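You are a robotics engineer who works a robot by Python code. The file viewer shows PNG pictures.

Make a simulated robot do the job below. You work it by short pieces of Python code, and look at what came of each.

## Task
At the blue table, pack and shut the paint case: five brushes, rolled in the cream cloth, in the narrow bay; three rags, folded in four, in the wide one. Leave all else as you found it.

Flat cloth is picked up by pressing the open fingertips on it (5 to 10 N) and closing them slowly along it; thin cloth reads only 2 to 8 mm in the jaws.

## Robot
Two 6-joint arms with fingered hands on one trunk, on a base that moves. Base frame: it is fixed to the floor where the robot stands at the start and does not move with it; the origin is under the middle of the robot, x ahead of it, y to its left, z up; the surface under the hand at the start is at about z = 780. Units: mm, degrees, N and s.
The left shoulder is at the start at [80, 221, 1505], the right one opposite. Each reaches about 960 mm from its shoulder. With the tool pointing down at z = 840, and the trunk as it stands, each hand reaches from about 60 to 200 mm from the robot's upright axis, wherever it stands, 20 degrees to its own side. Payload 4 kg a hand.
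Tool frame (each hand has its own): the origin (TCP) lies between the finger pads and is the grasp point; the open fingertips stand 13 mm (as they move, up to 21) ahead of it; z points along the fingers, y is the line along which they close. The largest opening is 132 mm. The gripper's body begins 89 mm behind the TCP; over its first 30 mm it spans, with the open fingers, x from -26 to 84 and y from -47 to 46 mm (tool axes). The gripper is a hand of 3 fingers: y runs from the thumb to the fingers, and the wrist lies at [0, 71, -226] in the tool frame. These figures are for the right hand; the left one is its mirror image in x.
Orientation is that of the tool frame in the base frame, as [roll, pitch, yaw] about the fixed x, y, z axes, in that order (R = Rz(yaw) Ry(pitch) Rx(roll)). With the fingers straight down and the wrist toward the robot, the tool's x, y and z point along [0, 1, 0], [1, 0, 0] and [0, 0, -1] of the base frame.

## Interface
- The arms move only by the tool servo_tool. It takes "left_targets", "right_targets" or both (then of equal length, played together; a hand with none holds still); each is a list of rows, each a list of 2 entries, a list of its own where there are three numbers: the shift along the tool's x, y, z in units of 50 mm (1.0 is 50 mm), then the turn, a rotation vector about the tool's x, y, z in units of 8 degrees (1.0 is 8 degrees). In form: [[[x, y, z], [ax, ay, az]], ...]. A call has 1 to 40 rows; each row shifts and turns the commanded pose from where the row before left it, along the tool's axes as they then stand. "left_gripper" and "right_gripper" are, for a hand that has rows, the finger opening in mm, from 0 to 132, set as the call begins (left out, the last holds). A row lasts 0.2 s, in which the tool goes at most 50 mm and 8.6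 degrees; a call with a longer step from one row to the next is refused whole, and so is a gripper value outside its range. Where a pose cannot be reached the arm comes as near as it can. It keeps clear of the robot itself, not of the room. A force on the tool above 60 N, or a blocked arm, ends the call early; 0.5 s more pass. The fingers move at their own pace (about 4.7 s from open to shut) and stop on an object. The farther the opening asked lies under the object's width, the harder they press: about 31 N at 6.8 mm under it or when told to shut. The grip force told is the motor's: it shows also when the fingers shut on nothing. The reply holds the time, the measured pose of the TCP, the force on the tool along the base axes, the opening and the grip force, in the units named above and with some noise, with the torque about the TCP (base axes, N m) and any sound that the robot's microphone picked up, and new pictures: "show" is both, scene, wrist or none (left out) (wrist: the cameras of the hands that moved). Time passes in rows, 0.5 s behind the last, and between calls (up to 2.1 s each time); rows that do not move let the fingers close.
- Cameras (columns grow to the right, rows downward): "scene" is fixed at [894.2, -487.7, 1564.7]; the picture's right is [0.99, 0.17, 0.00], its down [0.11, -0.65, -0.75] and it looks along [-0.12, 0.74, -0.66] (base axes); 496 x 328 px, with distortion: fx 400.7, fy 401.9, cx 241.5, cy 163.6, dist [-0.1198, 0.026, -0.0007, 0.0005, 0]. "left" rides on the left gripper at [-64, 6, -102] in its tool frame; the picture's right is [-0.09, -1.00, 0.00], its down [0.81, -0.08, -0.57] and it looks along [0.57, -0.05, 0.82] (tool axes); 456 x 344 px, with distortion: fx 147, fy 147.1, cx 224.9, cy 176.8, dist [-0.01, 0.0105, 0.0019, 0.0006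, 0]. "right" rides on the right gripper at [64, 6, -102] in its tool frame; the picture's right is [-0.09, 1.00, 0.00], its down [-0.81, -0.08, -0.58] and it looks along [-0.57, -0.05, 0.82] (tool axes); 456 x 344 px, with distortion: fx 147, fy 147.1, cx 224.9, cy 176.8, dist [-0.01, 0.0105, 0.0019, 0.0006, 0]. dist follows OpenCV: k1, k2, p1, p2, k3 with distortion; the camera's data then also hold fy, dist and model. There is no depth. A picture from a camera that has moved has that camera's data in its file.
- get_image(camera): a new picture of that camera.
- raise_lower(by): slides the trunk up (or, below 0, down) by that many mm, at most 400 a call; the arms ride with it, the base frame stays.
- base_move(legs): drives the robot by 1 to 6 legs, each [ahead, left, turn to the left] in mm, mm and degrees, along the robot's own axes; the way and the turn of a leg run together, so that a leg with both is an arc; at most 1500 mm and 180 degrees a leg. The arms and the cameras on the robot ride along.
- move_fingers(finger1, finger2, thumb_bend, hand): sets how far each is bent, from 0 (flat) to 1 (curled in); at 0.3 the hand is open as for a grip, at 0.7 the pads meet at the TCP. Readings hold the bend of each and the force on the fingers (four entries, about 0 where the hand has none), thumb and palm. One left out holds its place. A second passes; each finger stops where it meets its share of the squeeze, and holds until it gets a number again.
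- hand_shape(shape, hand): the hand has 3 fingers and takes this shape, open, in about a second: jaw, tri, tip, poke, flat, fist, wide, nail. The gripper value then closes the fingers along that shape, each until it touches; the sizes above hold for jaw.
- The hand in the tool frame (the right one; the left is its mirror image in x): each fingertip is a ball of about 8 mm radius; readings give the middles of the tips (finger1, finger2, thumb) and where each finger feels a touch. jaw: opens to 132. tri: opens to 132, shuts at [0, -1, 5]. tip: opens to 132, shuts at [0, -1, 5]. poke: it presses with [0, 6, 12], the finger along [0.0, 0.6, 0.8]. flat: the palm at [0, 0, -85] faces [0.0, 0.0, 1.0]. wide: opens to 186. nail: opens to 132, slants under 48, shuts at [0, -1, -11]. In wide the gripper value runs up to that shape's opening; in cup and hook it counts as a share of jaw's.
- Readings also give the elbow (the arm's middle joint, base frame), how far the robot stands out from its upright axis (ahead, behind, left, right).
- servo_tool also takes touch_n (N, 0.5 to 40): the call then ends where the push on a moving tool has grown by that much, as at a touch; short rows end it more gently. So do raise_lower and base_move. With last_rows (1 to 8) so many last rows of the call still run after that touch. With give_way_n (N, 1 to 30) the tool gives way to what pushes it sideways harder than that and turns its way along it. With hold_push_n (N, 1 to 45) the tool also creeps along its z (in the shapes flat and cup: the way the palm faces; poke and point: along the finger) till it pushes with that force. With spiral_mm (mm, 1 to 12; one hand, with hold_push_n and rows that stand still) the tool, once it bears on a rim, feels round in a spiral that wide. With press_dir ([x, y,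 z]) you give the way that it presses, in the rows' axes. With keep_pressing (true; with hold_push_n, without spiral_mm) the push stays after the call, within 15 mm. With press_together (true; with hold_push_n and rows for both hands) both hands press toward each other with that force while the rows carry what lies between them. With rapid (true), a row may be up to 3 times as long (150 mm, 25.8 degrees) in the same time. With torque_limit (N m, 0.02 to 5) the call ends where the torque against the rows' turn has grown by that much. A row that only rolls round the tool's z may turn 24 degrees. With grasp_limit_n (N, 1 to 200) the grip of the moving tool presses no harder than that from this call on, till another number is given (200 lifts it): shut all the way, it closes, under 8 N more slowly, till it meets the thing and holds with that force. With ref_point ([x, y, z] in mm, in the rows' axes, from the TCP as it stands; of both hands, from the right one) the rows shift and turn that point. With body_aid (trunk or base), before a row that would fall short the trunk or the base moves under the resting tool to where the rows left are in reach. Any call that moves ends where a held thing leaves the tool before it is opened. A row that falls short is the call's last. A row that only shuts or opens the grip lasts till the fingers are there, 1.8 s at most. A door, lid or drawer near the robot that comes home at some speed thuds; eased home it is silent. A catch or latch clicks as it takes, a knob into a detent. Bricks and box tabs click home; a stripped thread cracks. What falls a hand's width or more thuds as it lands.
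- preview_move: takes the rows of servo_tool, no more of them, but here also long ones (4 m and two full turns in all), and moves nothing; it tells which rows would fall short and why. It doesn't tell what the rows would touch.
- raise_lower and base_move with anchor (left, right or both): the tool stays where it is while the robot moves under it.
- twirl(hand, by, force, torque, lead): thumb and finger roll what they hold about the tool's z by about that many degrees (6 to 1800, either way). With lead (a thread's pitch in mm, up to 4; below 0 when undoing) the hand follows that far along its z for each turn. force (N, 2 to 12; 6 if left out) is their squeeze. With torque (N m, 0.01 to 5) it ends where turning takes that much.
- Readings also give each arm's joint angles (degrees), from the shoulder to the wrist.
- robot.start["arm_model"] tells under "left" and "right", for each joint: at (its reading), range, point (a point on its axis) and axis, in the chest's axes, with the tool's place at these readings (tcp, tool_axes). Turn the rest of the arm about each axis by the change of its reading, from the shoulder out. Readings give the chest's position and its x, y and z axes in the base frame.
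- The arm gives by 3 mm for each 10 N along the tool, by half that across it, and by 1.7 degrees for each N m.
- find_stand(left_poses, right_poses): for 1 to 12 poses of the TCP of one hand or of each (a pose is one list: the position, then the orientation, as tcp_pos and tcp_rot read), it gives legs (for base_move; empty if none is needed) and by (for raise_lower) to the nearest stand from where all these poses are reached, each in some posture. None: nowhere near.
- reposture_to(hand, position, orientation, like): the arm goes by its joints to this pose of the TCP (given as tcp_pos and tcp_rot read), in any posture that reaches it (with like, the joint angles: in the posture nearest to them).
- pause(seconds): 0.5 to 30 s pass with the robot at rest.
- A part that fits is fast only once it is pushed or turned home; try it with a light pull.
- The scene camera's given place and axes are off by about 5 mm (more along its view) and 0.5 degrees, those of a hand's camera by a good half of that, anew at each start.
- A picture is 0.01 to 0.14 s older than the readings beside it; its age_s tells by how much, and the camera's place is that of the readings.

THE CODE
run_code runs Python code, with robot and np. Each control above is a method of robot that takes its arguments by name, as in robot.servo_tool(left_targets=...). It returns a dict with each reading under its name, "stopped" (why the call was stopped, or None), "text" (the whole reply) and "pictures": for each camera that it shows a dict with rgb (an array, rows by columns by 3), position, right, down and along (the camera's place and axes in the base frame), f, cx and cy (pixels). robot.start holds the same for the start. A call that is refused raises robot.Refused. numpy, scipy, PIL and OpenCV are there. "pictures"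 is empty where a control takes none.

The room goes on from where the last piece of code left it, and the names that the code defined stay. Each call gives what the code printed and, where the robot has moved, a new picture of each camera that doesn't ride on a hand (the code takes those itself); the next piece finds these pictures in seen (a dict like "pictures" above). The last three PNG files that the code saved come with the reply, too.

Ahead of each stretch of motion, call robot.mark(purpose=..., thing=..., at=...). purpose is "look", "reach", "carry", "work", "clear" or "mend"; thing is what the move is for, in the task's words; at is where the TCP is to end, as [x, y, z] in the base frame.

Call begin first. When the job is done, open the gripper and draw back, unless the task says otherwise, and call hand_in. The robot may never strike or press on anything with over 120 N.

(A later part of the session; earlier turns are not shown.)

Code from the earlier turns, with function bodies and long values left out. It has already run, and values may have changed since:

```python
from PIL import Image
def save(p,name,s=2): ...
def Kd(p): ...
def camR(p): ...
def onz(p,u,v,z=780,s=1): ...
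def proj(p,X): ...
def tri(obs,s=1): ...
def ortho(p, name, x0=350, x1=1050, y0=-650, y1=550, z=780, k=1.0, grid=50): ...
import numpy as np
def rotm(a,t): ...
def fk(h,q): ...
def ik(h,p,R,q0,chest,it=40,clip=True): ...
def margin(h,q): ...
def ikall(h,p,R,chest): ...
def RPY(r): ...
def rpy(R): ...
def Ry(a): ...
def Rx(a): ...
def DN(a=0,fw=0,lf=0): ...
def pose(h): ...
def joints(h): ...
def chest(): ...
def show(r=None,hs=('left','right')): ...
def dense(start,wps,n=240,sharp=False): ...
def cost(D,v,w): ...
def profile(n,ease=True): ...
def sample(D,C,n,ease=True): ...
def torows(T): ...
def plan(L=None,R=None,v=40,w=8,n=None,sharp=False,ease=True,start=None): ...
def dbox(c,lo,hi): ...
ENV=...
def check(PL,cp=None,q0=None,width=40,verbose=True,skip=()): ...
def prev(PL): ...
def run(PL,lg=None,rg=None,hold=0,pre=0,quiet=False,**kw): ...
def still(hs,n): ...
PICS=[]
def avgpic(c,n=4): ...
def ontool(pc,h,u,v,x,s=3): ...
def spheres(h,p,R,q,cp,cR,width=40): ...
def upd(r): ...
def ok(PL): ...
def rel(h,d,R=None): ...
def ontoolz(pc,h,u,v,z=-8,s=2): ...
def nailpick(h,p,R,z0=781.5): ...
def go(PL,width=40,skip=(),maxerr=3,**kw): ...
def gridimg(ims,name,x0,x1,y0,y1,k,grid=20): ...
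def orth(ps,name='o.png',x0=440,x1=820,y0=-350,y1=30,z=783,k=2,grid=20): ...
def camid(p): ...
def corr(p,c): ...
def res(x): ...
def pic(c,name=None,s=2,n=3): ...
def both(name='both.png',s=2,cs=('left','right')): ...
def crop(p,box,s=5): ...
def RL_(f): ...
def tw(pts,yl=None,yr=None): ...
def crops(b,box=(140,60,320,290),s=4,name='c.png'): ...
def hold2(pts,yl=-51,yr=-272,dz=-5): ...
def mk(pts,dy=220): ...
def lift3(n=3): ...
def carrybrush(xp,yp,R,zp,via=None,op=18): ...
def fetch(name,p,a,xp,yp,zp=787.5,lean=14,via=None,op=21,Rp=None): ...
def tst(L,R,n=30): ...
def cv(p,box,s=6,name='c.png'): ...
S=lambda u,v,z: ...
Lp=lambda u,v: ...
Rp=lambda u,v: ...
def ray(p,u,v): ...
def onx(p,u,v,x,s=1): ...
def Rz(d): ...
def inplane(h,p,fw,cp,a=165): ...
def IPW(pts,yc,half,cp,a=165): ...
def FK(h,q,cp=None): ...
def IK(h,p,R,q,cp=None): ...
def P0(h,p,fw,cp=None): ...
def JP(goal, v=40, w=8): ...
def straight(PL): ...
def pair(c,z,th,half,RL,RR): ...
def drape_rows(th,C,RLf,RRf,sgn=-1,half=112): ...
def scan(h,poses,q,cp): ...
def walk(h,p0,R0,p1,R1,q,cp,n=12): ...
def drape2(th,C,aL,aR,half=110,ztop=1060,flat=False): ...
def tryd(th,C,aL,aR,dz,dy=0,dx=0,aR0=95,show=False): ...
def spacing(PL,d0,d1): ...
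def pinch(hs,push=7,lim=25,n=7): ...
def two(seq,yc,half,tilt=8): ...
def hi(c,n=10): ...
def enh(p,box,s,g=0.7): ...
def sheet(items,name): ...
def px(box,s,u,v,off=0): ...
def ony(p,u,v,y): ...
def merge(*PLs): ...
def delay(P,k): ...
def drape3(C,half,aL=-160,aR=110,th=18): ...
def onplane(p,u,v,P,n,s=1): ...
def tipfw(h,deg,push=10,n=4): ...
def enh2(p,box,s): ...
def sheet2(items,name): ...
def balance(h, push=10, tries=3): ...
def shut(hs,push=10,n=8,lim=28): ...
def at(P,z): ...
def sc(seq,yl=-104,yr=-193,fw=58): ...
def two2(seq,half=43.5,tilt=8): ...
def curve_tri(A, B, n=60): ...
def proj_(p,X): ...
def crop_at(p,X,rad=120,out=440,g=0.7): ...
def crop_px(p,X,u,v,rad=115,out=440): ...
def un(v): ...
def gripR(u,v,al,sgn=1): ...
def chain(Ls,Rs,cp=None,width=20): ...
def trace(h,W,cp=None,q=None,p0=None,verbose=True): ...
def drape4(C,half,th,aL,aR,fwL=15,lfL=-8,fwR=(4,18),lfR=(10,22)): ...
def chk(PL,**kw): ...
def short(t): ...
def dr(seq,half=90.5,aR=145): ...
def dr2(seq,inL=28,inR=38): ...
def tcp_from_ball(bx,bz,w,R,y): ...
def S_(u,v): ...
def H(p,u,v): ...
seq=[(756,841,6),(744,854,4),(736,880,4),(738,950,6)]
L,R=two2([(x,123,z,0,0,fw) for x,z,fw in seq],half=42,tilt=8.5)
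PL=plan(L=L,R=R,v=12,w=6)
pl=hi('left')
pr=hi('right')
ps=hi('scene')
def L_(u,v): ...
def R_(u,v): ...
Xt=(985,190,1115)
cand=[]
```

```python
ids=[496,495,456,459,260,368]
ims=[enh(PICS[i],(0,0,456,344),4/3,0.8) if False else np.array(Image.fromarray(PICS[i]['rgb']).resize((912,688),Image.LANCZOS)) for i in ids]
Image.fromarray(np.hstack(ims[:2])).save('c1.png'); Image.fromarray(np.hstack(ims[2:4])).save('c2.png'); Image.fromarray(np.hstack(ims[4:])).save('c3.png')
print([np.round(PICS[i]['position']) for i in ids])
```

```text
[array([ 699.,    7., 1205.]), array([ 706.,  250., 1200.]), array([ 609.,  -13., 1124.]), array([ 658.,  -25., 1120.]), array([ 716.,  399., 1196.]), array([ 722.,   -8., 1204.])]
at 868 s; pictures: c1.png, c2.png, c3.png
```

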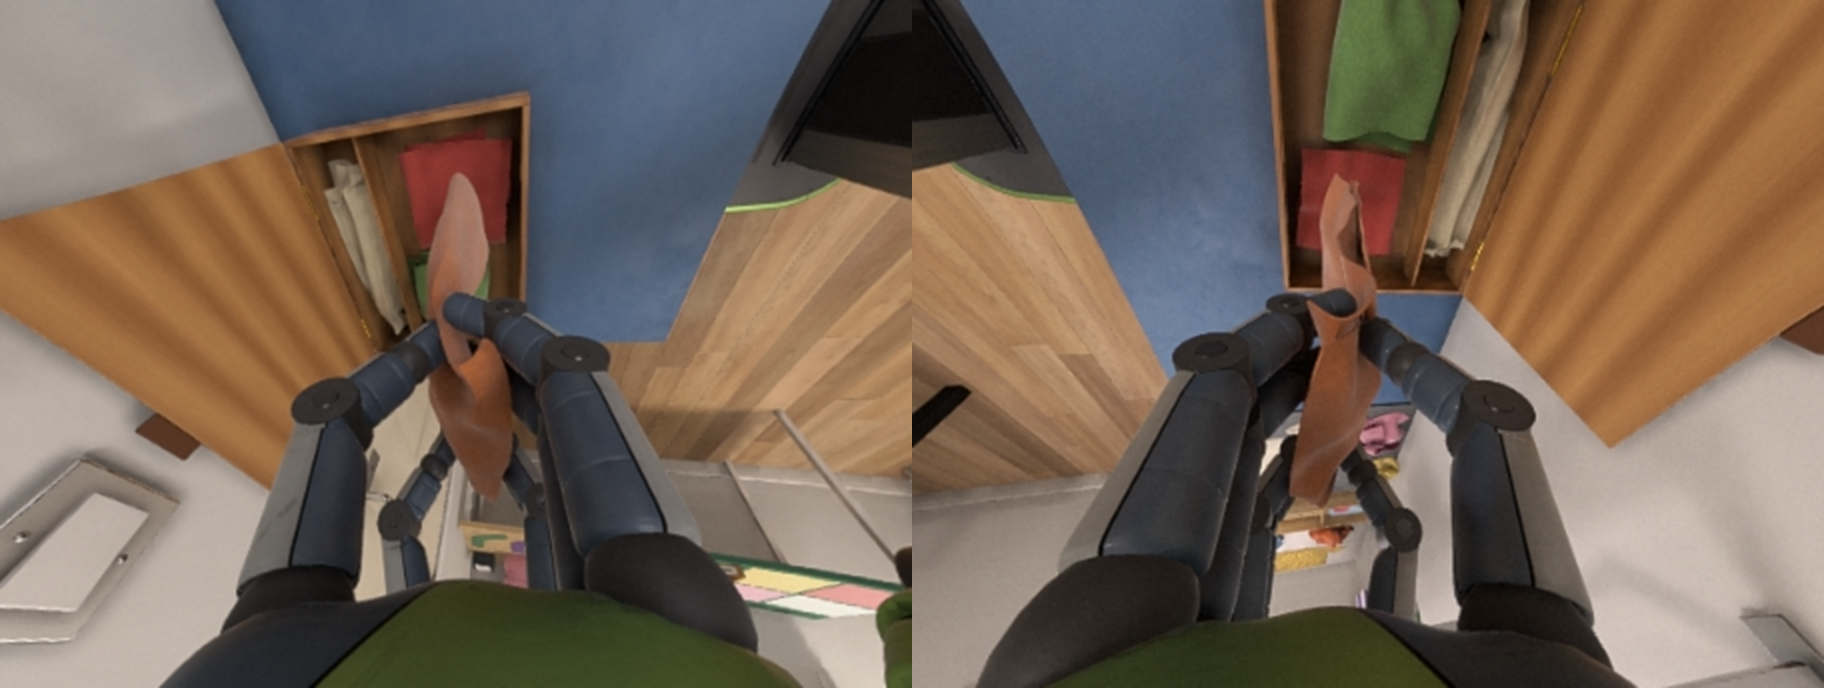

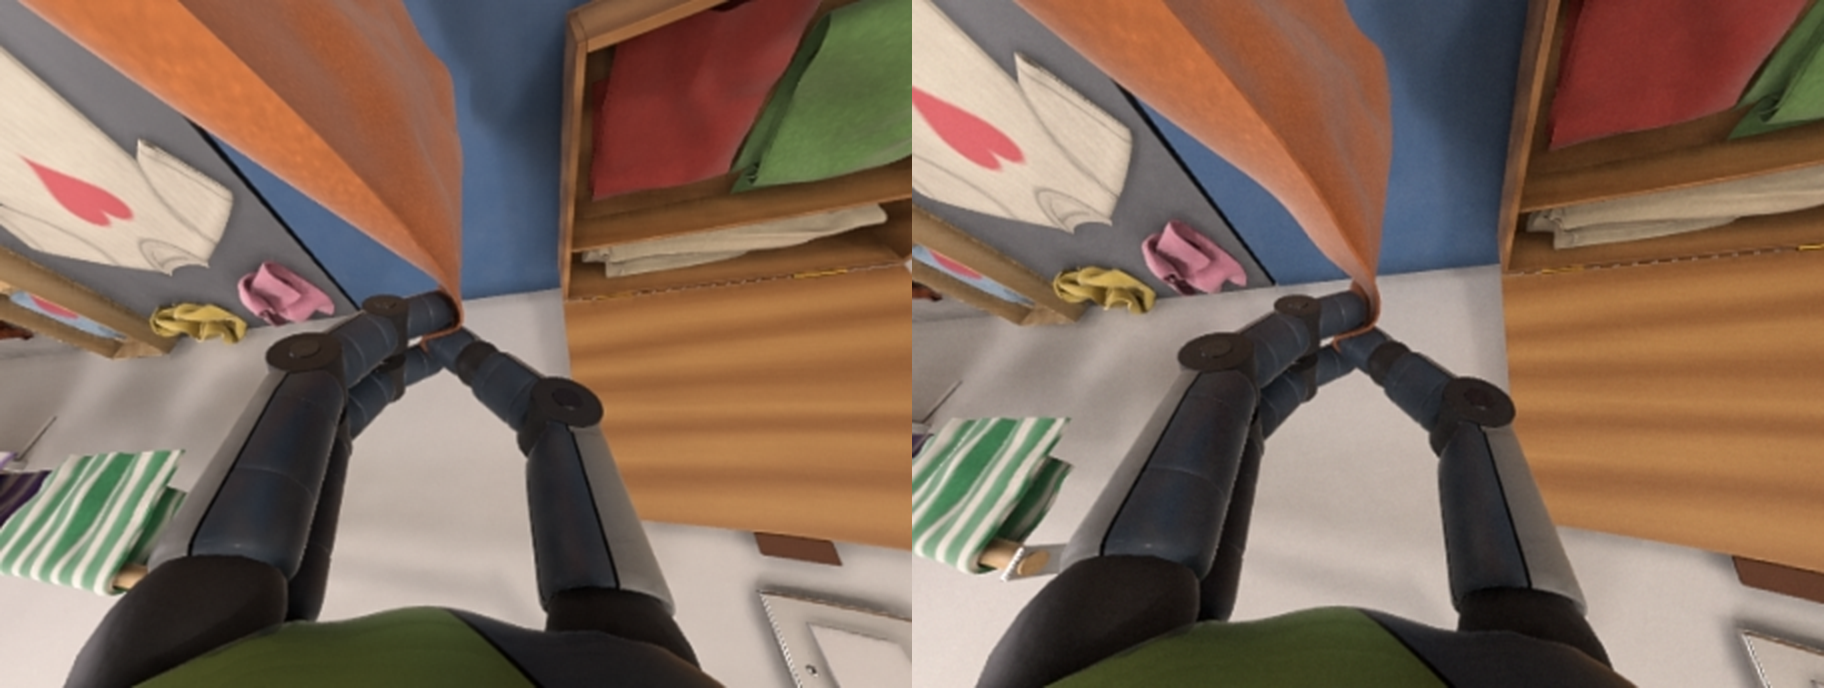

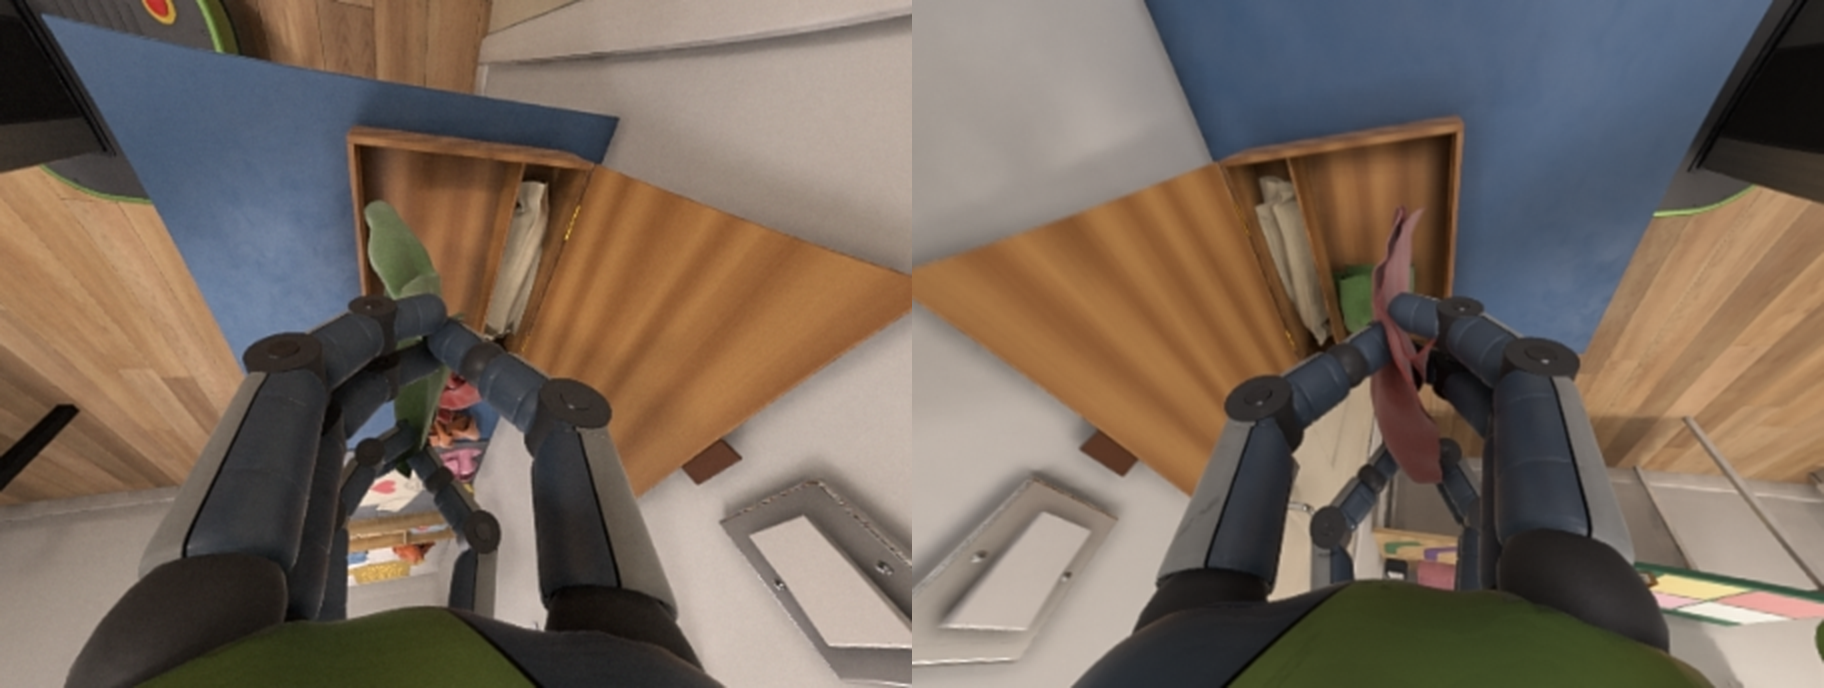

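```python
P=PICS
def SS(u,v): return (ps,)+px((170,40,400,290),5,u,v)
print('tab top R',tri([H(P[496],135,431),H(P[495],1781-912,337),H(P[456],758,552),H(P[459],1738-912,583)]))
print('tab top L',tri([H(P[496],184,460),H(P[456],842,566)]))
print('tab base R',tri([H(P[496],155,412),H(P[456],754,532),H(P[459],1734-912,555)]))
print('tab base L',tri([H(P[496],201,443),H(P[456],833,541)]))
print('lid top R',tri([H(P[495],1610-912,448),SS(880,652)]))
print('lid top L',tri([SS(838,183),H(P[260],940,288)]))
print('hinge R',tri([H(P[496],284,142),H(P[495],1463-912,296),H(P[456],566,301)]))
print('hinge L',tri([H(P[260],596,165),H(P[456],908,263)]))
print('front R',tri([H(P[496],530,92),H(P[495],1284-912,291),SS(98,1003)]))
print('switch',tri([H(P[496],81,458),H(P[456],757,590)]),tri([H(P[260],816,479),H(P[368],1117-912,519)]),tri([H(P[260],720,521),H(P[368],1032-912,477)]))
print('rail bracket',tri([H(P[495],1742-912,617),SS(988,422)]))
```

```text
tab top R (array([ 982.8,  169.4, 1120.5]), [5.3, 11.4, 3.4, 4.7])
tab top L (array([ 981.4,  217.9, 1124.9]), [1.1, 1.1])
tab base R (array([ 983.9,  170.9, 1107.6]), [1.0, 0.9, 0.4])
tab base L (array([ 980.1,  219.3, 1108. ]), [0.8, 0.8])
lid top R (array([ 987.6,   32.1, 1105.4]), [1.0, 1.0])
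lid top L (array([ 978.7,  356.8, 1103.7]), [0.4, 0.4])
hinge R (array([945.3,  33.9, 854.5]), [1.7, 3.0, 1.5])
hinge L (array([940.1, 355.9, 850.6]), [1.4, 1.4])
front R (array([688.5,  28.1, 852. ]), [1.7, 0.9, 1.4])
switch (array([ 987. ,  160. , 1151.1]), [2.2, 2.2]) (array([ 985.1,  246.9, 1151.4]), [0.4, 0.4]) (array([ 988.3,  164.7, 1151.2]), [0.0, 0.0])
rail bracket (array([1000.8,   14. , 1218.4]), [2.5, 2.5])
at 868 s; pictures: none, as the robot has not moved
```

```python
ENV['switch']=([975,158,1148],[1000,250,1280])
RT=DN(180,62,0); wl=26
def hinge(y): return np.array([945.5-0.02*(y-33),y,852.])
def lidpt(phi,rad,off,y):
    # rad along the lid from the hinge, off = distance from inner face toward the inside (+) / outside (-)
    f=np.radians(phi); er=np.array([-np.sin(f),0,np.cos(f)]); en=np.array([-np.cos(f),0,-np.sin(f)])
    return hinge(y)+er*rad+en*off
def tcp_thumb(c,R,w): return np.array(c,float)-R@np.array([0,-(w/2+9),5.])
def tcp_fing(c,R,w): return np.array(c,float)-R@np.array([0,(w/2+9),6.])
Tpre=tcp_thumb((968,110,1132),RT,wl); Ton=tcp_thumb((988.5,110,1113),RT,wl); print(Tpre,Ton)
arc=[(tcp_fing(lidpt(ph,rad,8,y),RT,wl),RT) for ph,rad,y in [(8,218,110),(25,232,140),(45,250,180),(65,263,193),(90,266,193)]]
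print(np.round([a[0] for a in arc]))
Wr=[((800,92,1055),DN(180,36,4)),(Tpre,RT),(Ton,RT)]+arc
trace('right',Wr)
Wl=[((680,260,1010),DN(-175,14,-10)),((600,430,1030),DN(-160,24,-14))]
trace('left',Wl)
Image.fromarray(np.hstack([enh(P[496],(55,195,115,240),12,0.7),enh(P[260],(330,205,390,250),12,0.7)])).save('c.png')
```

```text
[ 953.3  110.  1114.9] [ 973.8  110.  1095.9]
[[ 911.  110. 1089.]
 [ 843.  140. 1081.]
 [ 765.  180. 1045.]
 [ 706.  193.  978.]
 [ 681.  193.  866.]]
   [ 800   92 1055] err 0.0 end 0.0 [ -23.    8.  103.  -34.  -41. -143.]
   [ 953.  110. 1115.] err 0.1 end 0.0 [ -21.   25.   72. -104.  -21.  -79.]
   [ 974.  110. 1096.] err 0.0 end 0.0 [ -20.   28.   63. -117.  -23.  -65.]
   [ 911.  110. 1089.] err 0.0 end 0.0 [ -23.   18.   78. -106.  -23.  -78.]
   [ 843.  140. 1081.] err 0.0 end 0.0 [ -30.   10.   87. -100.  -30.  -85.]
   [ 765.  180. 1045.] err 0.0 end 0.0 [ -40.    4.   89. -104.  -41.  -81.]
   [706. 193. 978.] err 0.0 end 0.0 [ -47.    0.   83. -112.  -51.  -70.]
   [681. 193. 866.] err 0.1 end 0.1 [ -50.    6.   55. -122.  -64.  -49.]
   [ 680  260 1010] err 0.0 end 0.0 [ -12.   -3.  118.   -8.  -61. -158.]
   [ 600  430 1030] err 1.5 end 1.5 [  22.  -19.  132.   16.  -55. -172.]
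at 868 s; pictures: c.png
```

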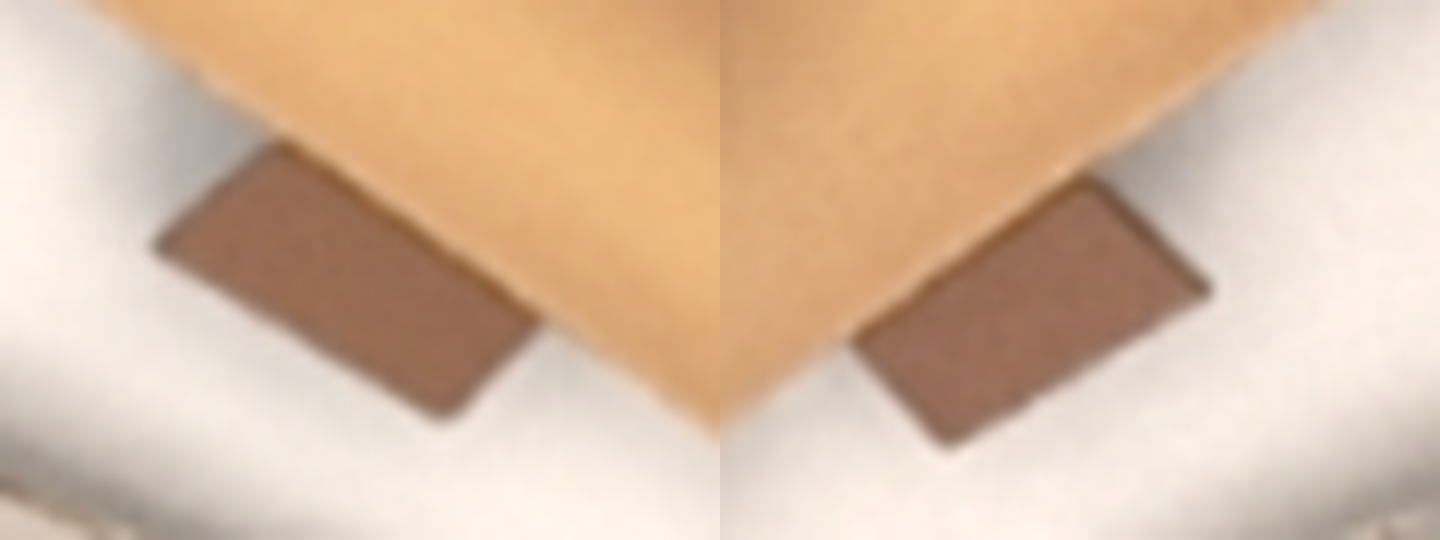

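```python
ps=hi('scene')
Xc=(985,32,1100)
c=[]
for i,p in enumerate(PICS):
    if p['rgb'].shape[1]!=456: continue
    u_,v_,z_=proj_(p,Xc)
    if z_>40 and 5<u_<451 and 5<v_<300 and p['position'][1]<0 and p['position'][0]>690: c.append((i,np.round(p['position']).astype(int).tolist(),int(u_),int(v_)))
print(c)
ims=[enh(ps,(322,140,362,200),14,0.7)]+[np.pad(crop_at(PICS[i],Xc,rad=50,out=560),((0,280),(0,0),(0,0))) for i in [x[0] for x in c if x[0] in (213,365)]]
Image.fromarray(np.hstack(ims)).save('c.png')
```

```text
[(96, [754, -340, 1148], 177, 269), (100, [754, -340, 1148], 177, 269), (213, [810, -94, 1070], 261, 213), (216, [809, -94, 1070], 261, 213), (259, [708, -273, 1199], 131, 243), (279, [707, -235, 1224], 133, 232), (282, [707, -235, 1224], 133, 232), (365, [723, -271, 1204], 134, 241), (493, [703, -342, 1205], 145, 249)]
at 868 s; pictures: c.png
```

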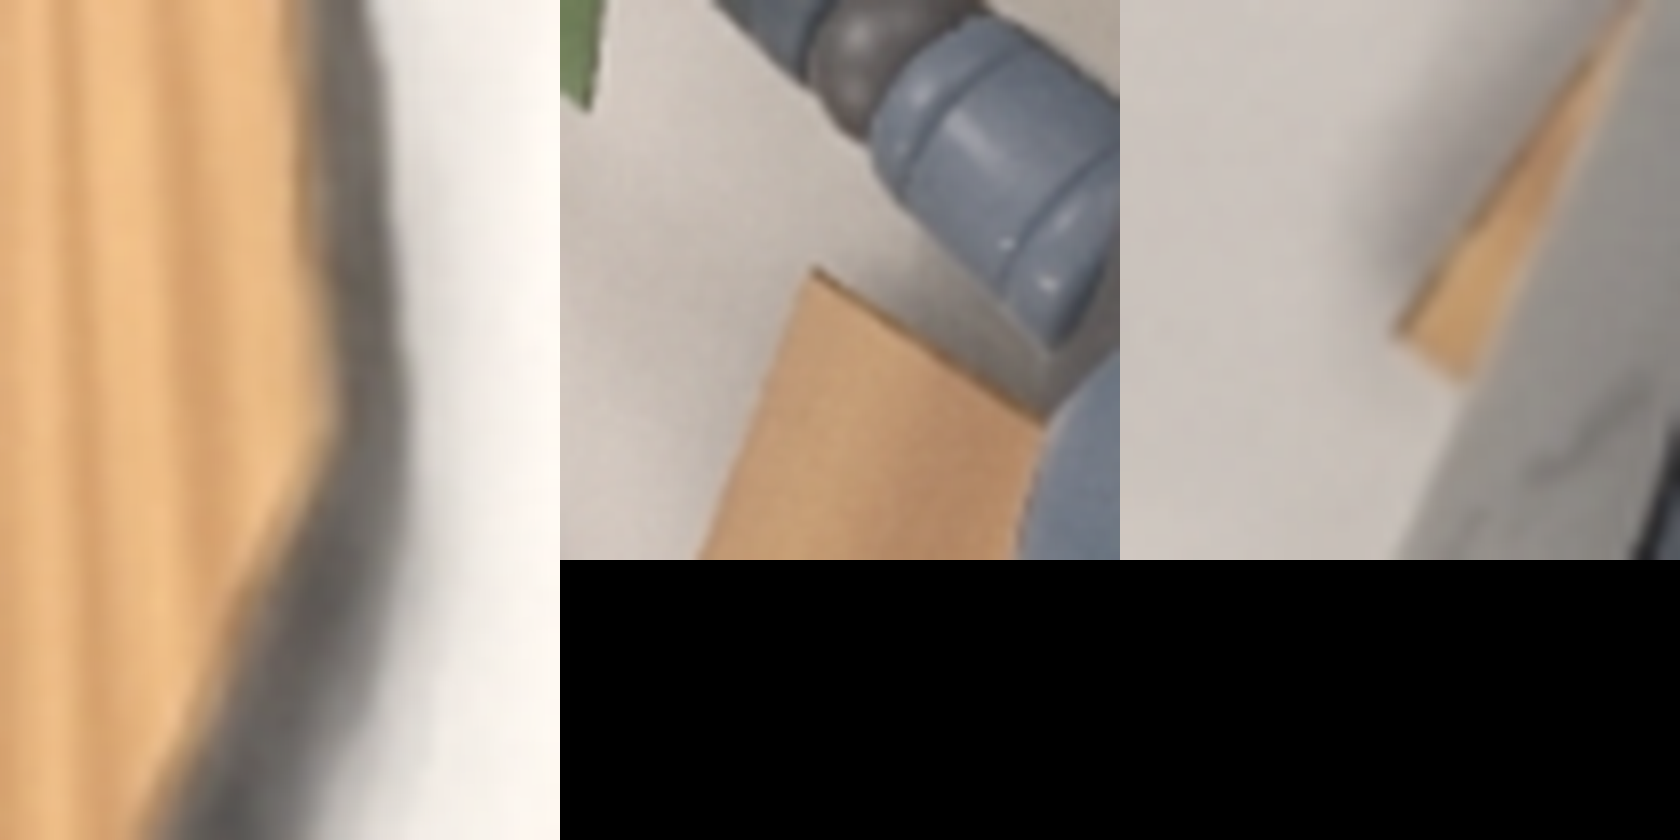

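```python
RT=DN(180,60,0); wl=40
Tpre=tcp_thumb((972,110,1124),RT,wl); print(Tpre)
PL=plan(L=[((700,250,1000),DN(-172,12,-10)),((610,400,1030),DN(-150,22,-14))],R=[((795,90,1045),DN(180,32,4)),((900,106,1095),DN(180,54,1)),(Tpre,RT)],v=28,w=7)
robot.mark(purpose='reach',thing='lid of the paint case',at=np.round(Tpre).tolist())
r=go(PL,width=40,rg=40,lg=40)
print(r['right_fingertips'])
ps=hi('scene'); pl,pr=both('b.png')
Image.fromarray(enh(ps,(260,60,400,220),6,0.75)).save('s.png')
```

```text
[ 953.2  110.  1101.4]
left rows 13 ikerr 0.2 margin 15 maxstep 5 qend [  12.  -17.  132.   -1.  -60. -150.] {}
right rows 13 ikerr 0.2 margin 16 maxstep 15 qend [ -21.   25.   71. -102.  -21.  -81.] {('finger', 'lid3'): (-2, 13)}
  arms gap (-16, 0, 'wrist', 'wrist')
t 872.4 stopped None base [138.2, 137.4, 0.4] chest [145.3, 138.0, 1476.6] 
  left [610.2, 399.6, 1030.7] [-167.8, -22.8, -59.8] F [0.7, -0.2, 0.1] w 40.3 g 0.2 q [  11.4  -17.1  132.8   -1.7  -60.  -150.1] ff [0.1, 0.0, 0.0, 0.0, 0.0, 0.0]
  right [953.7, 109.0, 1102.1] [-120.0, 0.1, -89.9] F [1.7, -0.1, -2.2] w 40.3 g 0.1 q [-20.8  24.3  72.8 -99.9 -20.9 -83.1] ff [0.0, 0.0, 0.0, 0.0, 0.0, 0.0]
[[12.3, 28.4, 4.9], [-12.4, 27.4, 5.7], [0.2, -28.9, 3.4]]
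at 872 s; pictures: scene, b.png, s.png
```

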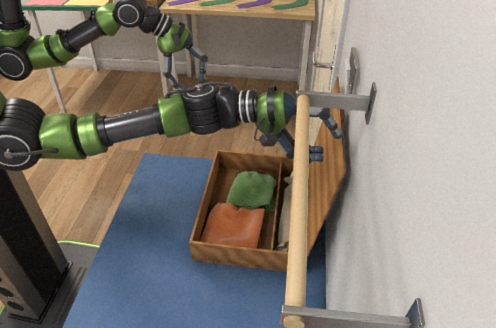

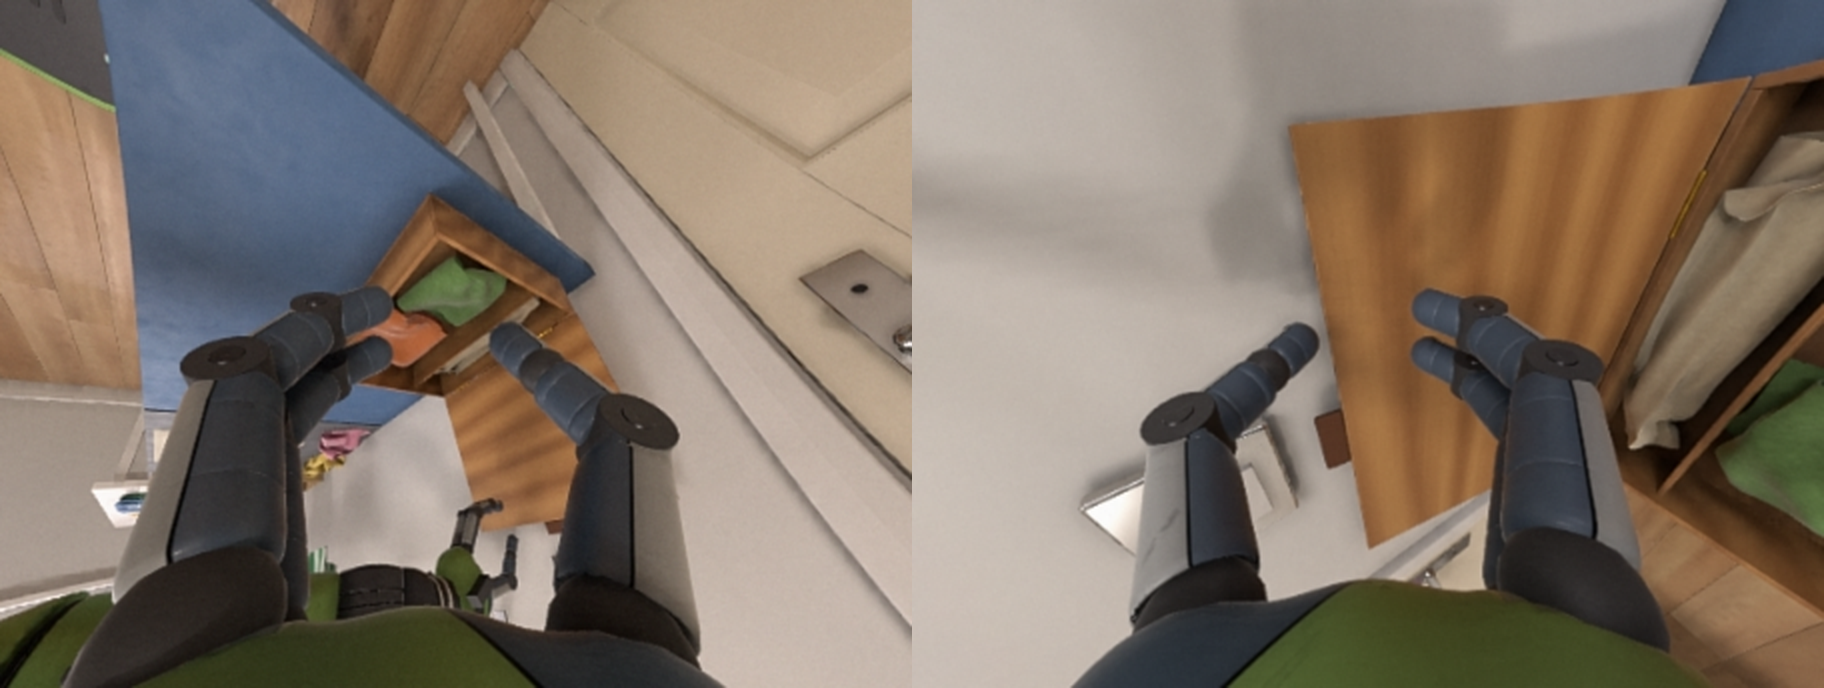

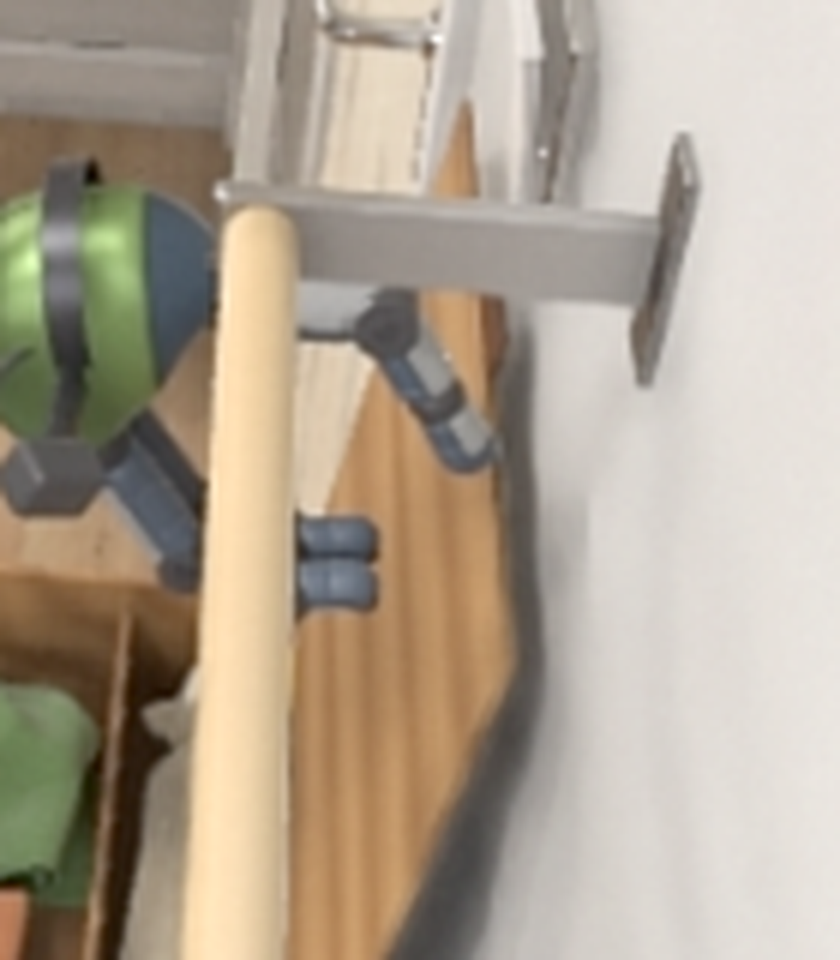

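```python
def SS(u,v): return (ps,)+px((260,60,400,220),6,u,v)
pR,RR_=pose('right'); th_c=pR+RR_@np.array([0.2,-28.9,3.4]); print('thumb',th_c)
def resid(obs,X):
    p,u,v=obs; r_=ray(p,u,v); o=np.array(p['position']); d=X-o; return (o+r_*(d@r_))-X
print('scene offset at thumb',resid(SS(467,446),th_c),'right cam',resid(H(pr,1301-912,341),th_c))
print('top R',tri([H(pr,1289-912,125),SS(516,660)]),tri([H(pr,1289-912,125),H(P[495],1610-912,448)]),tri([H(pr,1289-912,125),H(pl,481,531)]))
print('top L',tri([H(pr,1370-912,548),SS(467,100)]))
print('tab',tri([H(pr,1314-912,417),H(P[496],135,431)]),tri([H(pr,1329-912,468),H(P[496],184,460)]))
print('hinge R',tri([H(pr,1753-912,76),H(P[496],284,142),H(P[456],566,301)]))
```

```text
thumb [ 971.1  108.8 1125.4]
scene offset at thumb [ 0.3 -1.9 -2.4] right cam [-0.9  1.  -1.3]
top R (array([ 987.5,   34.1, 1104.9]), [1.1, 1.1]) (array([ 985. ,   34.9, 1106.9]), [0.2, 0.2]) (array([ 981.5,   34.8, 1106.8]), [1.1, 1.1])
top L (array([ 977.9,  353.7, 1105.6]), [1.0, 1.0])
tab (array([ 989.9,  175.6, 1123.2]), [0.1, 0.1]) (array([ 985.3,  222.3, 1123.5]), [0.5, 0.5])
hinge R (array([947.9,  34.4, 849.9]), [0.8, 1.3, 0.9])
at 872 s; pictures: none, as the robot has not moved
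```

```python
def tcp_th(c,R,w): return np.array(c,float)-R@np.array([0,-(w/2+9),3.6])
W=[(tcp_th((x,110,z),RT,40),RT) for x,z in [(985,1123),(989.3,1116),(989.3,1108),(986,1102)]]
PL=plan(R=W,v=5,w=5)
robot.mark(purpose='work',thing='lid of the paint case',at=np.round(W[-1][0]).tolist())
r=go(PL,width=40,skip=('lid3',),touch_n=4)
ps=hi('scene'); pr=hi('right')
sheet([(pr,(140,40,300,290),4,0.75),(ps,(260,60,400,220),6,0.75)],'c.png')
```

```text
right rows 10 ikerr 0.1 margin 49 maxstep 2 qend [ -20.   28.   63. -115.  -22.  -67.] {('finger', 'wall'): (-2, 6)}
t 874.7 stopped stopped in row 9 (right hand): the force on the tool changed by as much as was asked; the commanded pose now lies on the row's line, as far along as the tool got base [144.8, 136.6, 0.1] chest [144.9, 138.2, 1476.6] 
  right [970.8, 109.6, 1090.8] [-119.8, 0.1, -90.4] F [2.8, 0.3, 1.1] w 40.3 g 0.0 q [ -20.4   27.4   65.9 -109.6  -22.   -72.8] ff [0.1, 0.0, 0.0, 0.0, 3.0, 0.0]
at 875 s; pictures: scene, c.png
```

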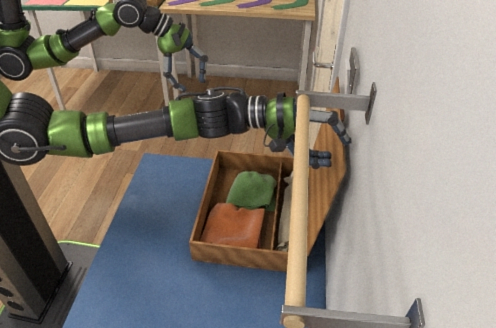

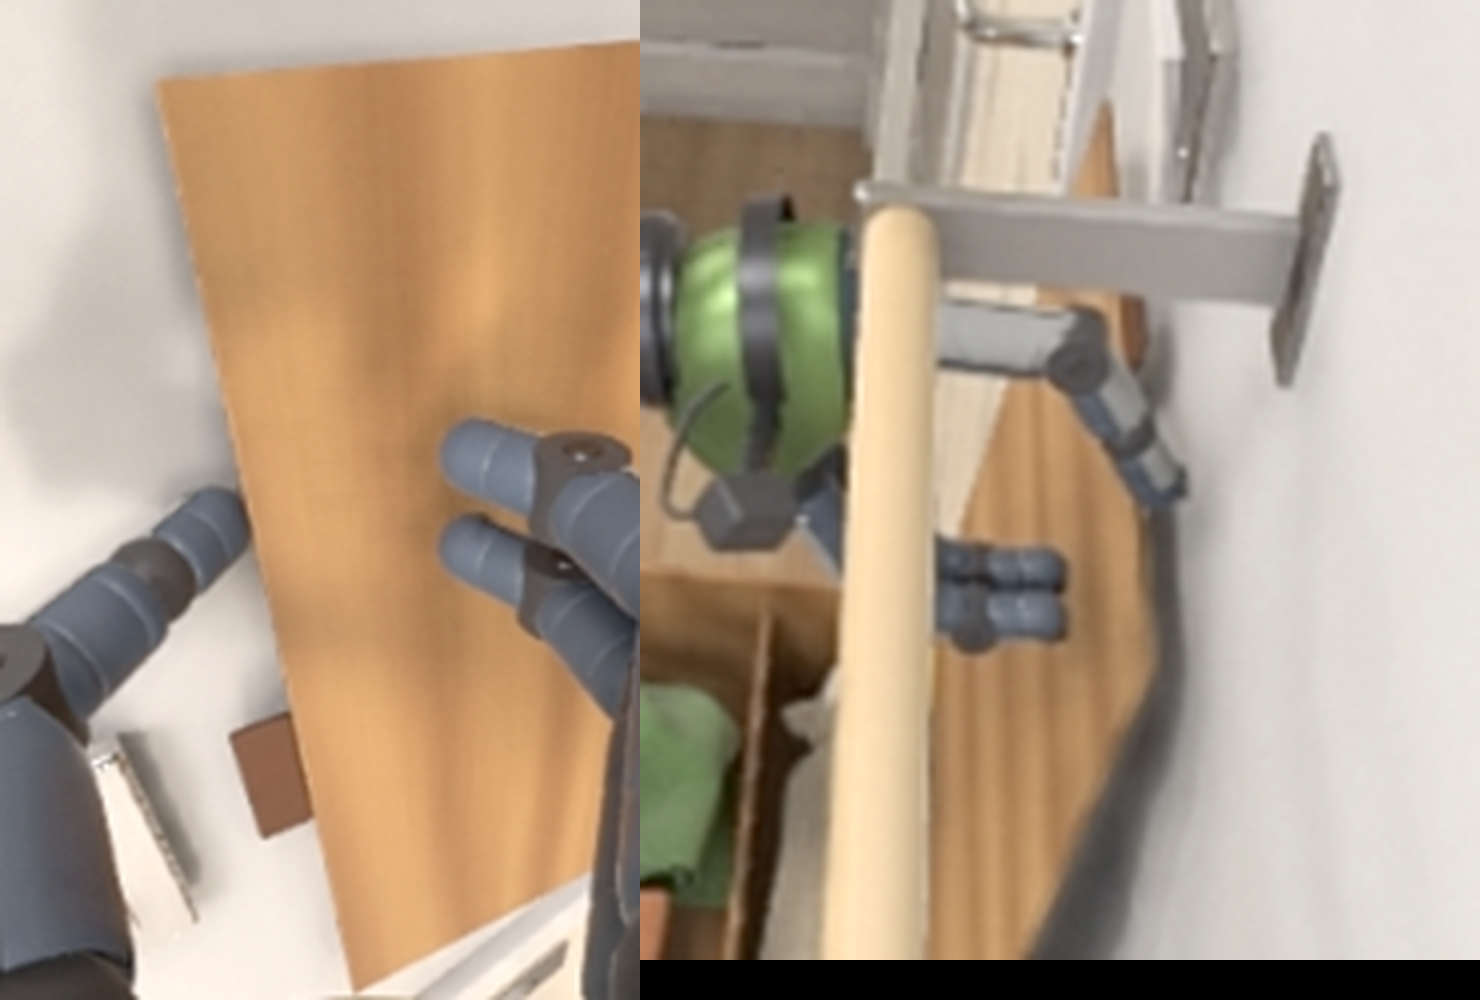

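```python
pR,RR_=pose('right'); c0=pR+RR_@np.array([0,-29,3.6]); Hh=hinge(110)+[2,0,0]
def rot_about(p,deg):
    f=np.radians(deg); d=p-Hh; return Hh+np.array([d[0]*np.cos(f)-d[2]*np.sin(f),d[1],d[0]*np.sin(f)+d[2]*np.cos(f)])
W=[(pR+rot_about(c0,a)-c0,RR_) for a in (2,4,6,8)]
PL=plan(R=W,v=6,w=5); print(np.round(W[-1][0]))
robot.mark(purpose='work',thing='lid of the paint case',at=np.round(W[-1][0]).tolist())
r=go(PL,width=40,skip=('lid3','wall'),hold_push_n=3.5,press_dir=[0,0.866,0.5])
ps=hi('scene'); pr=hi('right')
sheet([(pr,(140,40,300,290),4,0.75),(ps,(240,60,380,280),4.5 if False else 4,0.75)],'c.png')
```

```text
[ 934.  110. 1094.]
right rows 8 ikerr 0.1 margin 53 maxstep 2 qend [ -22.   22.   74. -101.  -22.  -82.] {}
t 876.9 stopped None base [144.8, 136.6, 0.1] chest [145.0, 138.0, 1476.6] 
  right [934.3, 110.3, 1088.7] [-120.0, 0.1, -90.3] F [3.6, -0.4, -1.3] w 38.6 g 0.1 q [ -21.9   21.4   75.  -101.   -22.6  -82.1] ff [0.0, 0.0, 0.1, 0.0, 0.0, 0.0]
at 877 s; pictures: scene, c.png
```

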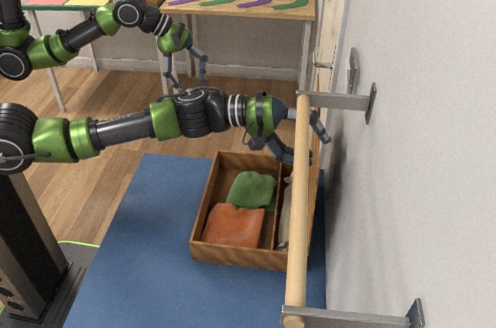

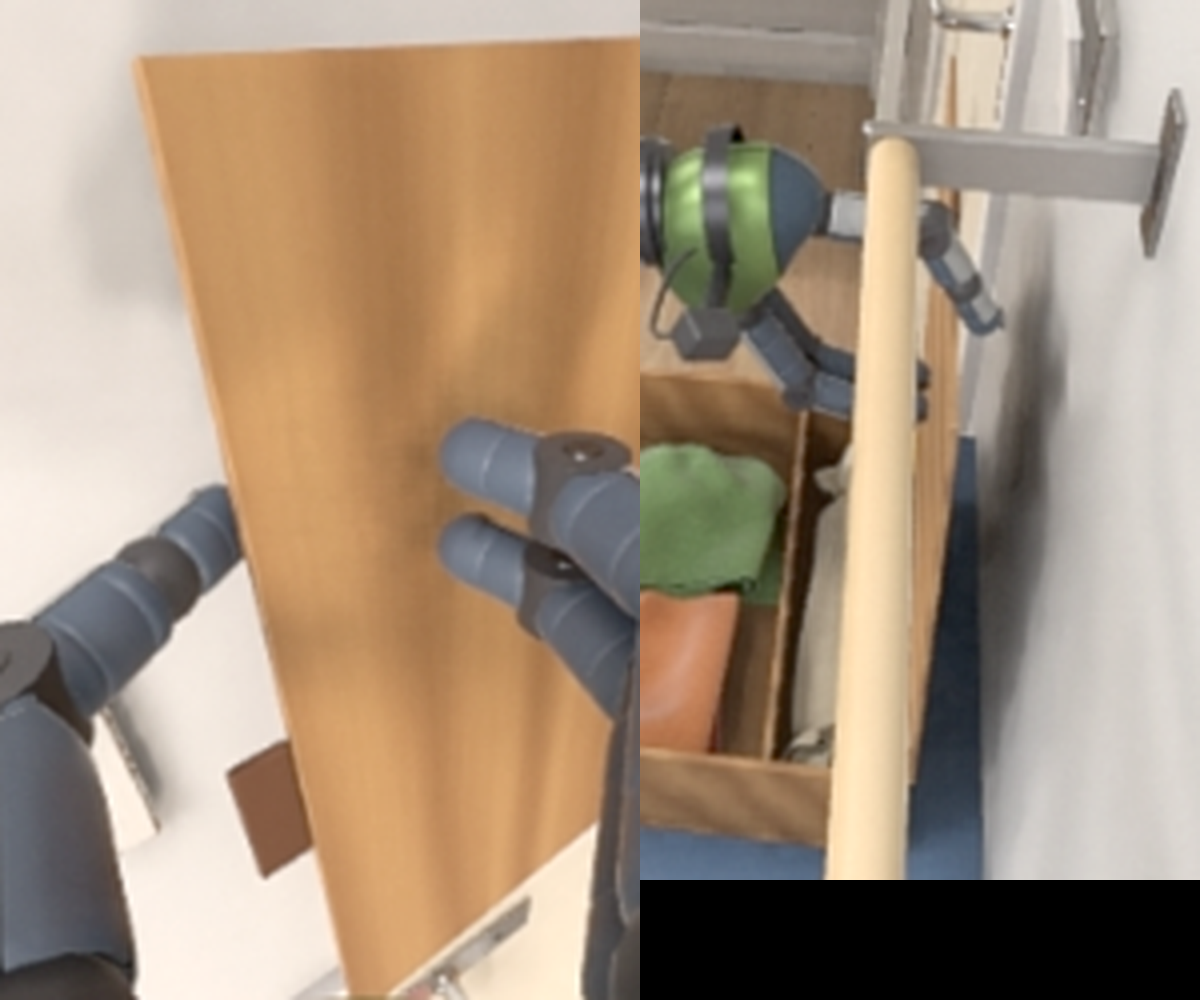

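```python
def hinge(y): return np.array([947.0-0.024*(y-33),y,852.])
seq=[(4,254,110,34),(11,248,114,22),(24,247,132,20),(40,248,162,20),(54,250,186,20),(66,254,195,20)]
W=[(tcp_th(lidpt(ph,rad,-11,y),RT,w),RT) for ph,rad,y,w in seq]
print(np.round([w[0] for w in W]))
PL=plan(R=W,v=16,w=5)
robot.mark(purpose='work',thing='lid of the paint case',at=np.round(W[-1][0]).tolist())
r=go(PL,width=20,rg=20,skip=('lid3','wall','lid2','lid1'))
ps=hi('scene'); pl,pr=both('b.png')
Image.fromarray(enh(ps,(150,110,330,290),5,0.75)).save('s.png')
```

```text
[[ 922.  110. 1085.]
 [ 895.  114. 1082.]
 [ 842.  132. 1067.]
 [ 780.  162. 1034.]
 [ 735.  186.  993.]
 [ 703.  195.  951.]]
right rows 21 ikerr 0.3 margin 52 maxstep 3 qend [ -48.    1.   78. -112.  -52.  -68.] {}
t 879.5 stopped stopped in row 11 (right hand): the held thing left the tool; the commanded pose is now the measured one base [144.8, 136.6, 0.1] chest [143.9, 138.0, 1476.6] 
  right [803.3, 149.3, 1049.5] [-119.6, 0.0, -90.0] F [3.1, 0.0, -1.6] w 19.7 g 0.1 q [ -33.4    5.6   89.6 -101.   -33.8  -83.6] ff [0.0, 0.3, 0.1, 0.1, 0.1, 0.0]
at 880 s; pictures: scene, b.png, s.png
```

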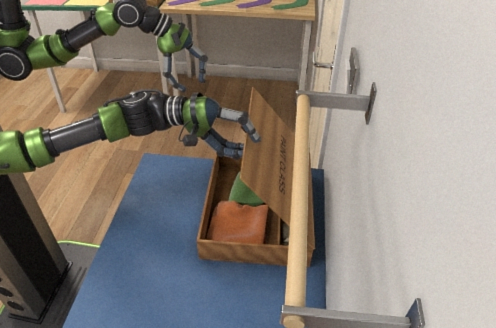

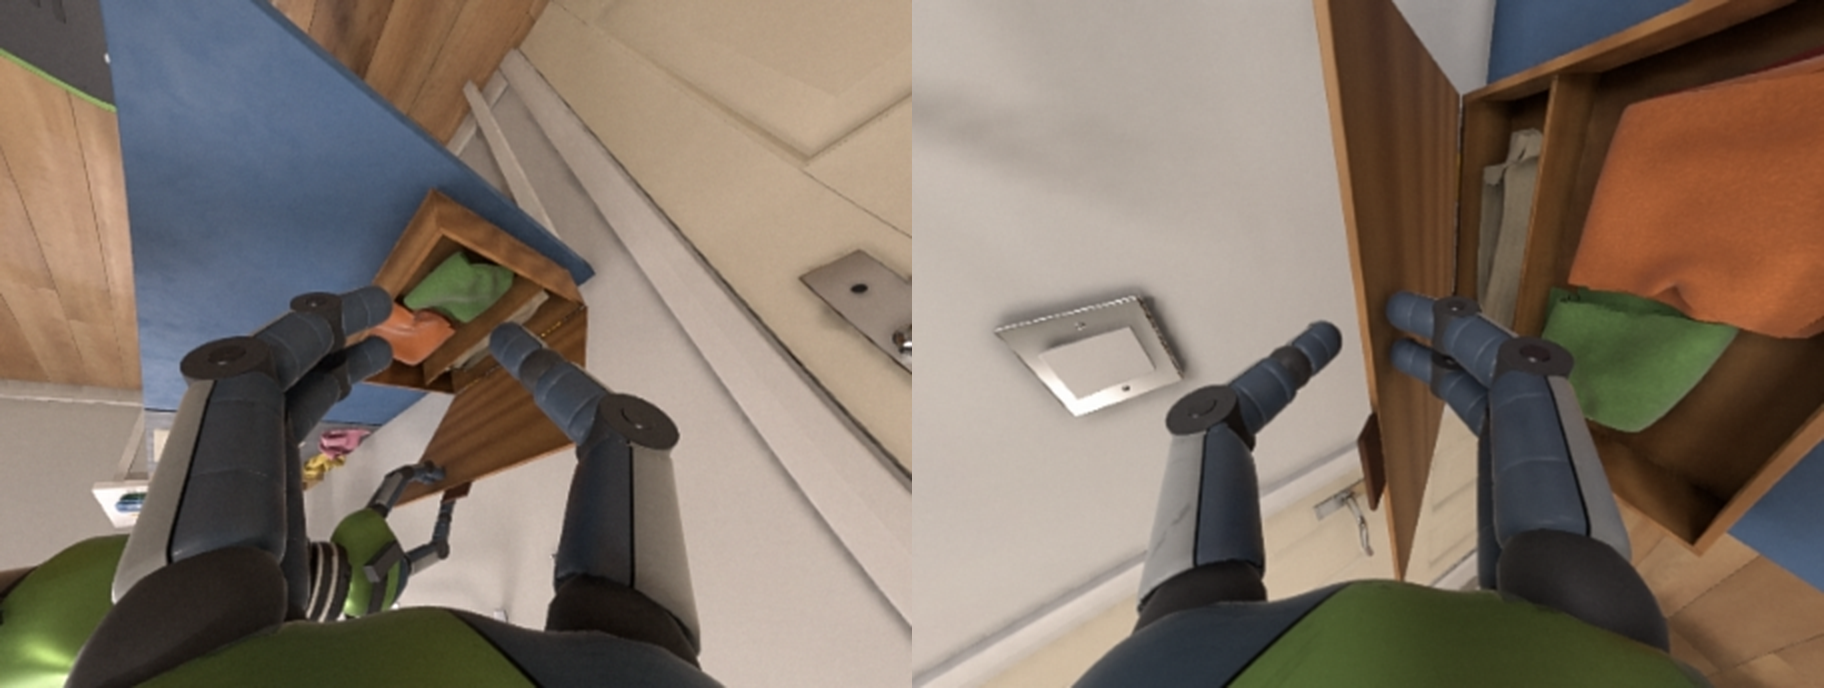

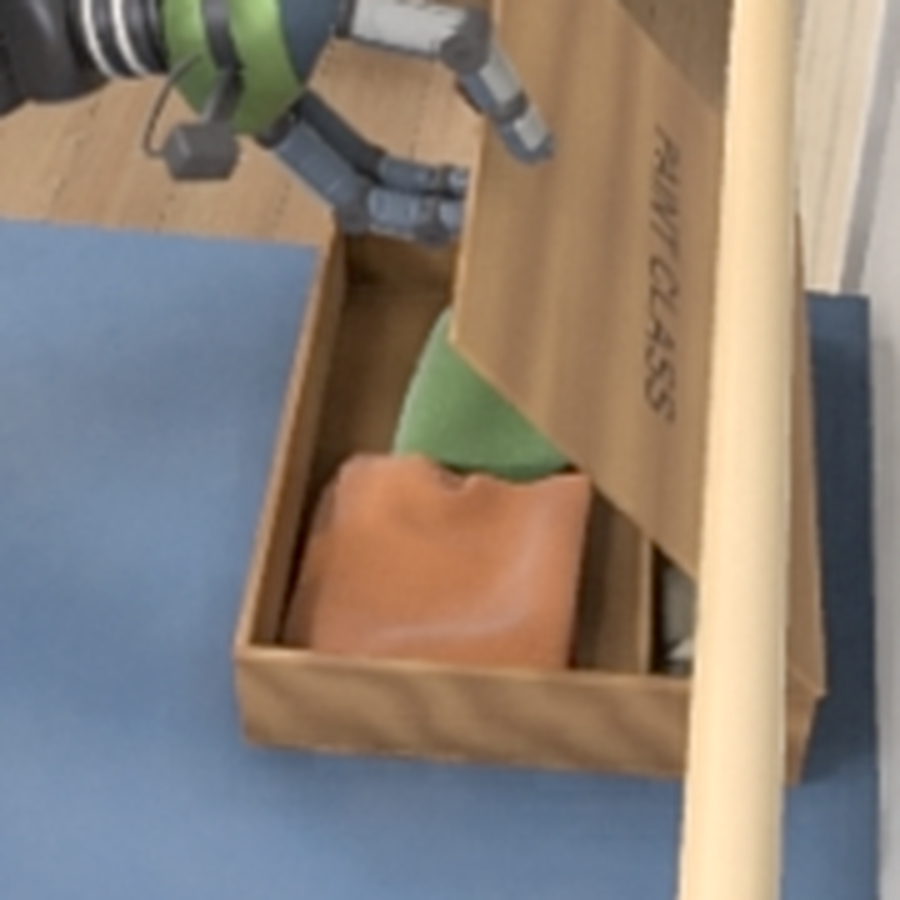

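```python
ps=hi('scene'); pl=hi('left'); pr=hi('right')
def SS(u,v): return (ps,)+px((150,110,330,290),5,u,v)
print('hinge R',tri([H(pr,1463-912,96),SS(815,693)]))
print('front L',tri([H(pr,1700-912,552),H(pl,437,189)]))
print('front R',onz(*SS(235,653),852), 'before',onz(*(P[-1],)+(0,0),852) if False else '')
print('hinge L',onz(*H(pl,586,305),852))
print('lid front R',tri([SS(452,342),H(pl,393,507)]))
print('lid front L',tri([H(pr,1402-912,582),H(pl,586,446)]))
print('tab',tri([H(pr,1357-912,437),H(pl,441,499)]),tri([H(pr,1377-912,510),H(pl,467,494)]))
sheet([(pr,(190,130,290,300),6,0.7),(pl,(170,130,310,270),7,0.7)],'c.png')
print(pose('right'))
```

```text
hinge R (array([960.5,  54. , 849.3]), [0.6, 0.6])
front L (array([673.9, 375.5, 824.5]), [7.5, 7.5])
front R [705.3  32.2 852. ] before 
hinge L [936.4 374.9 852. ]
lid front R (array([ 802.6,   37.1, 1052.3]), [0.6, 0.6])
lid front L (array([ 783. ,  363.9, 1052.4]), [4.1, 4.1])
tab (array([ 782.1,  178.2, 1065.3]), [2.0, 2.0]) (array([ 776.6,  227.3, 1065.8]), [0.7, 0.7])
(array([ 803.3,  149.3, 1049.5]), array([[ 0. , -0.5,  0.9],
       [-1. , -0. ,  0. ],
       [ 0. , -0.9, -0.5]]))
at 880 s; pictures: c.png
```

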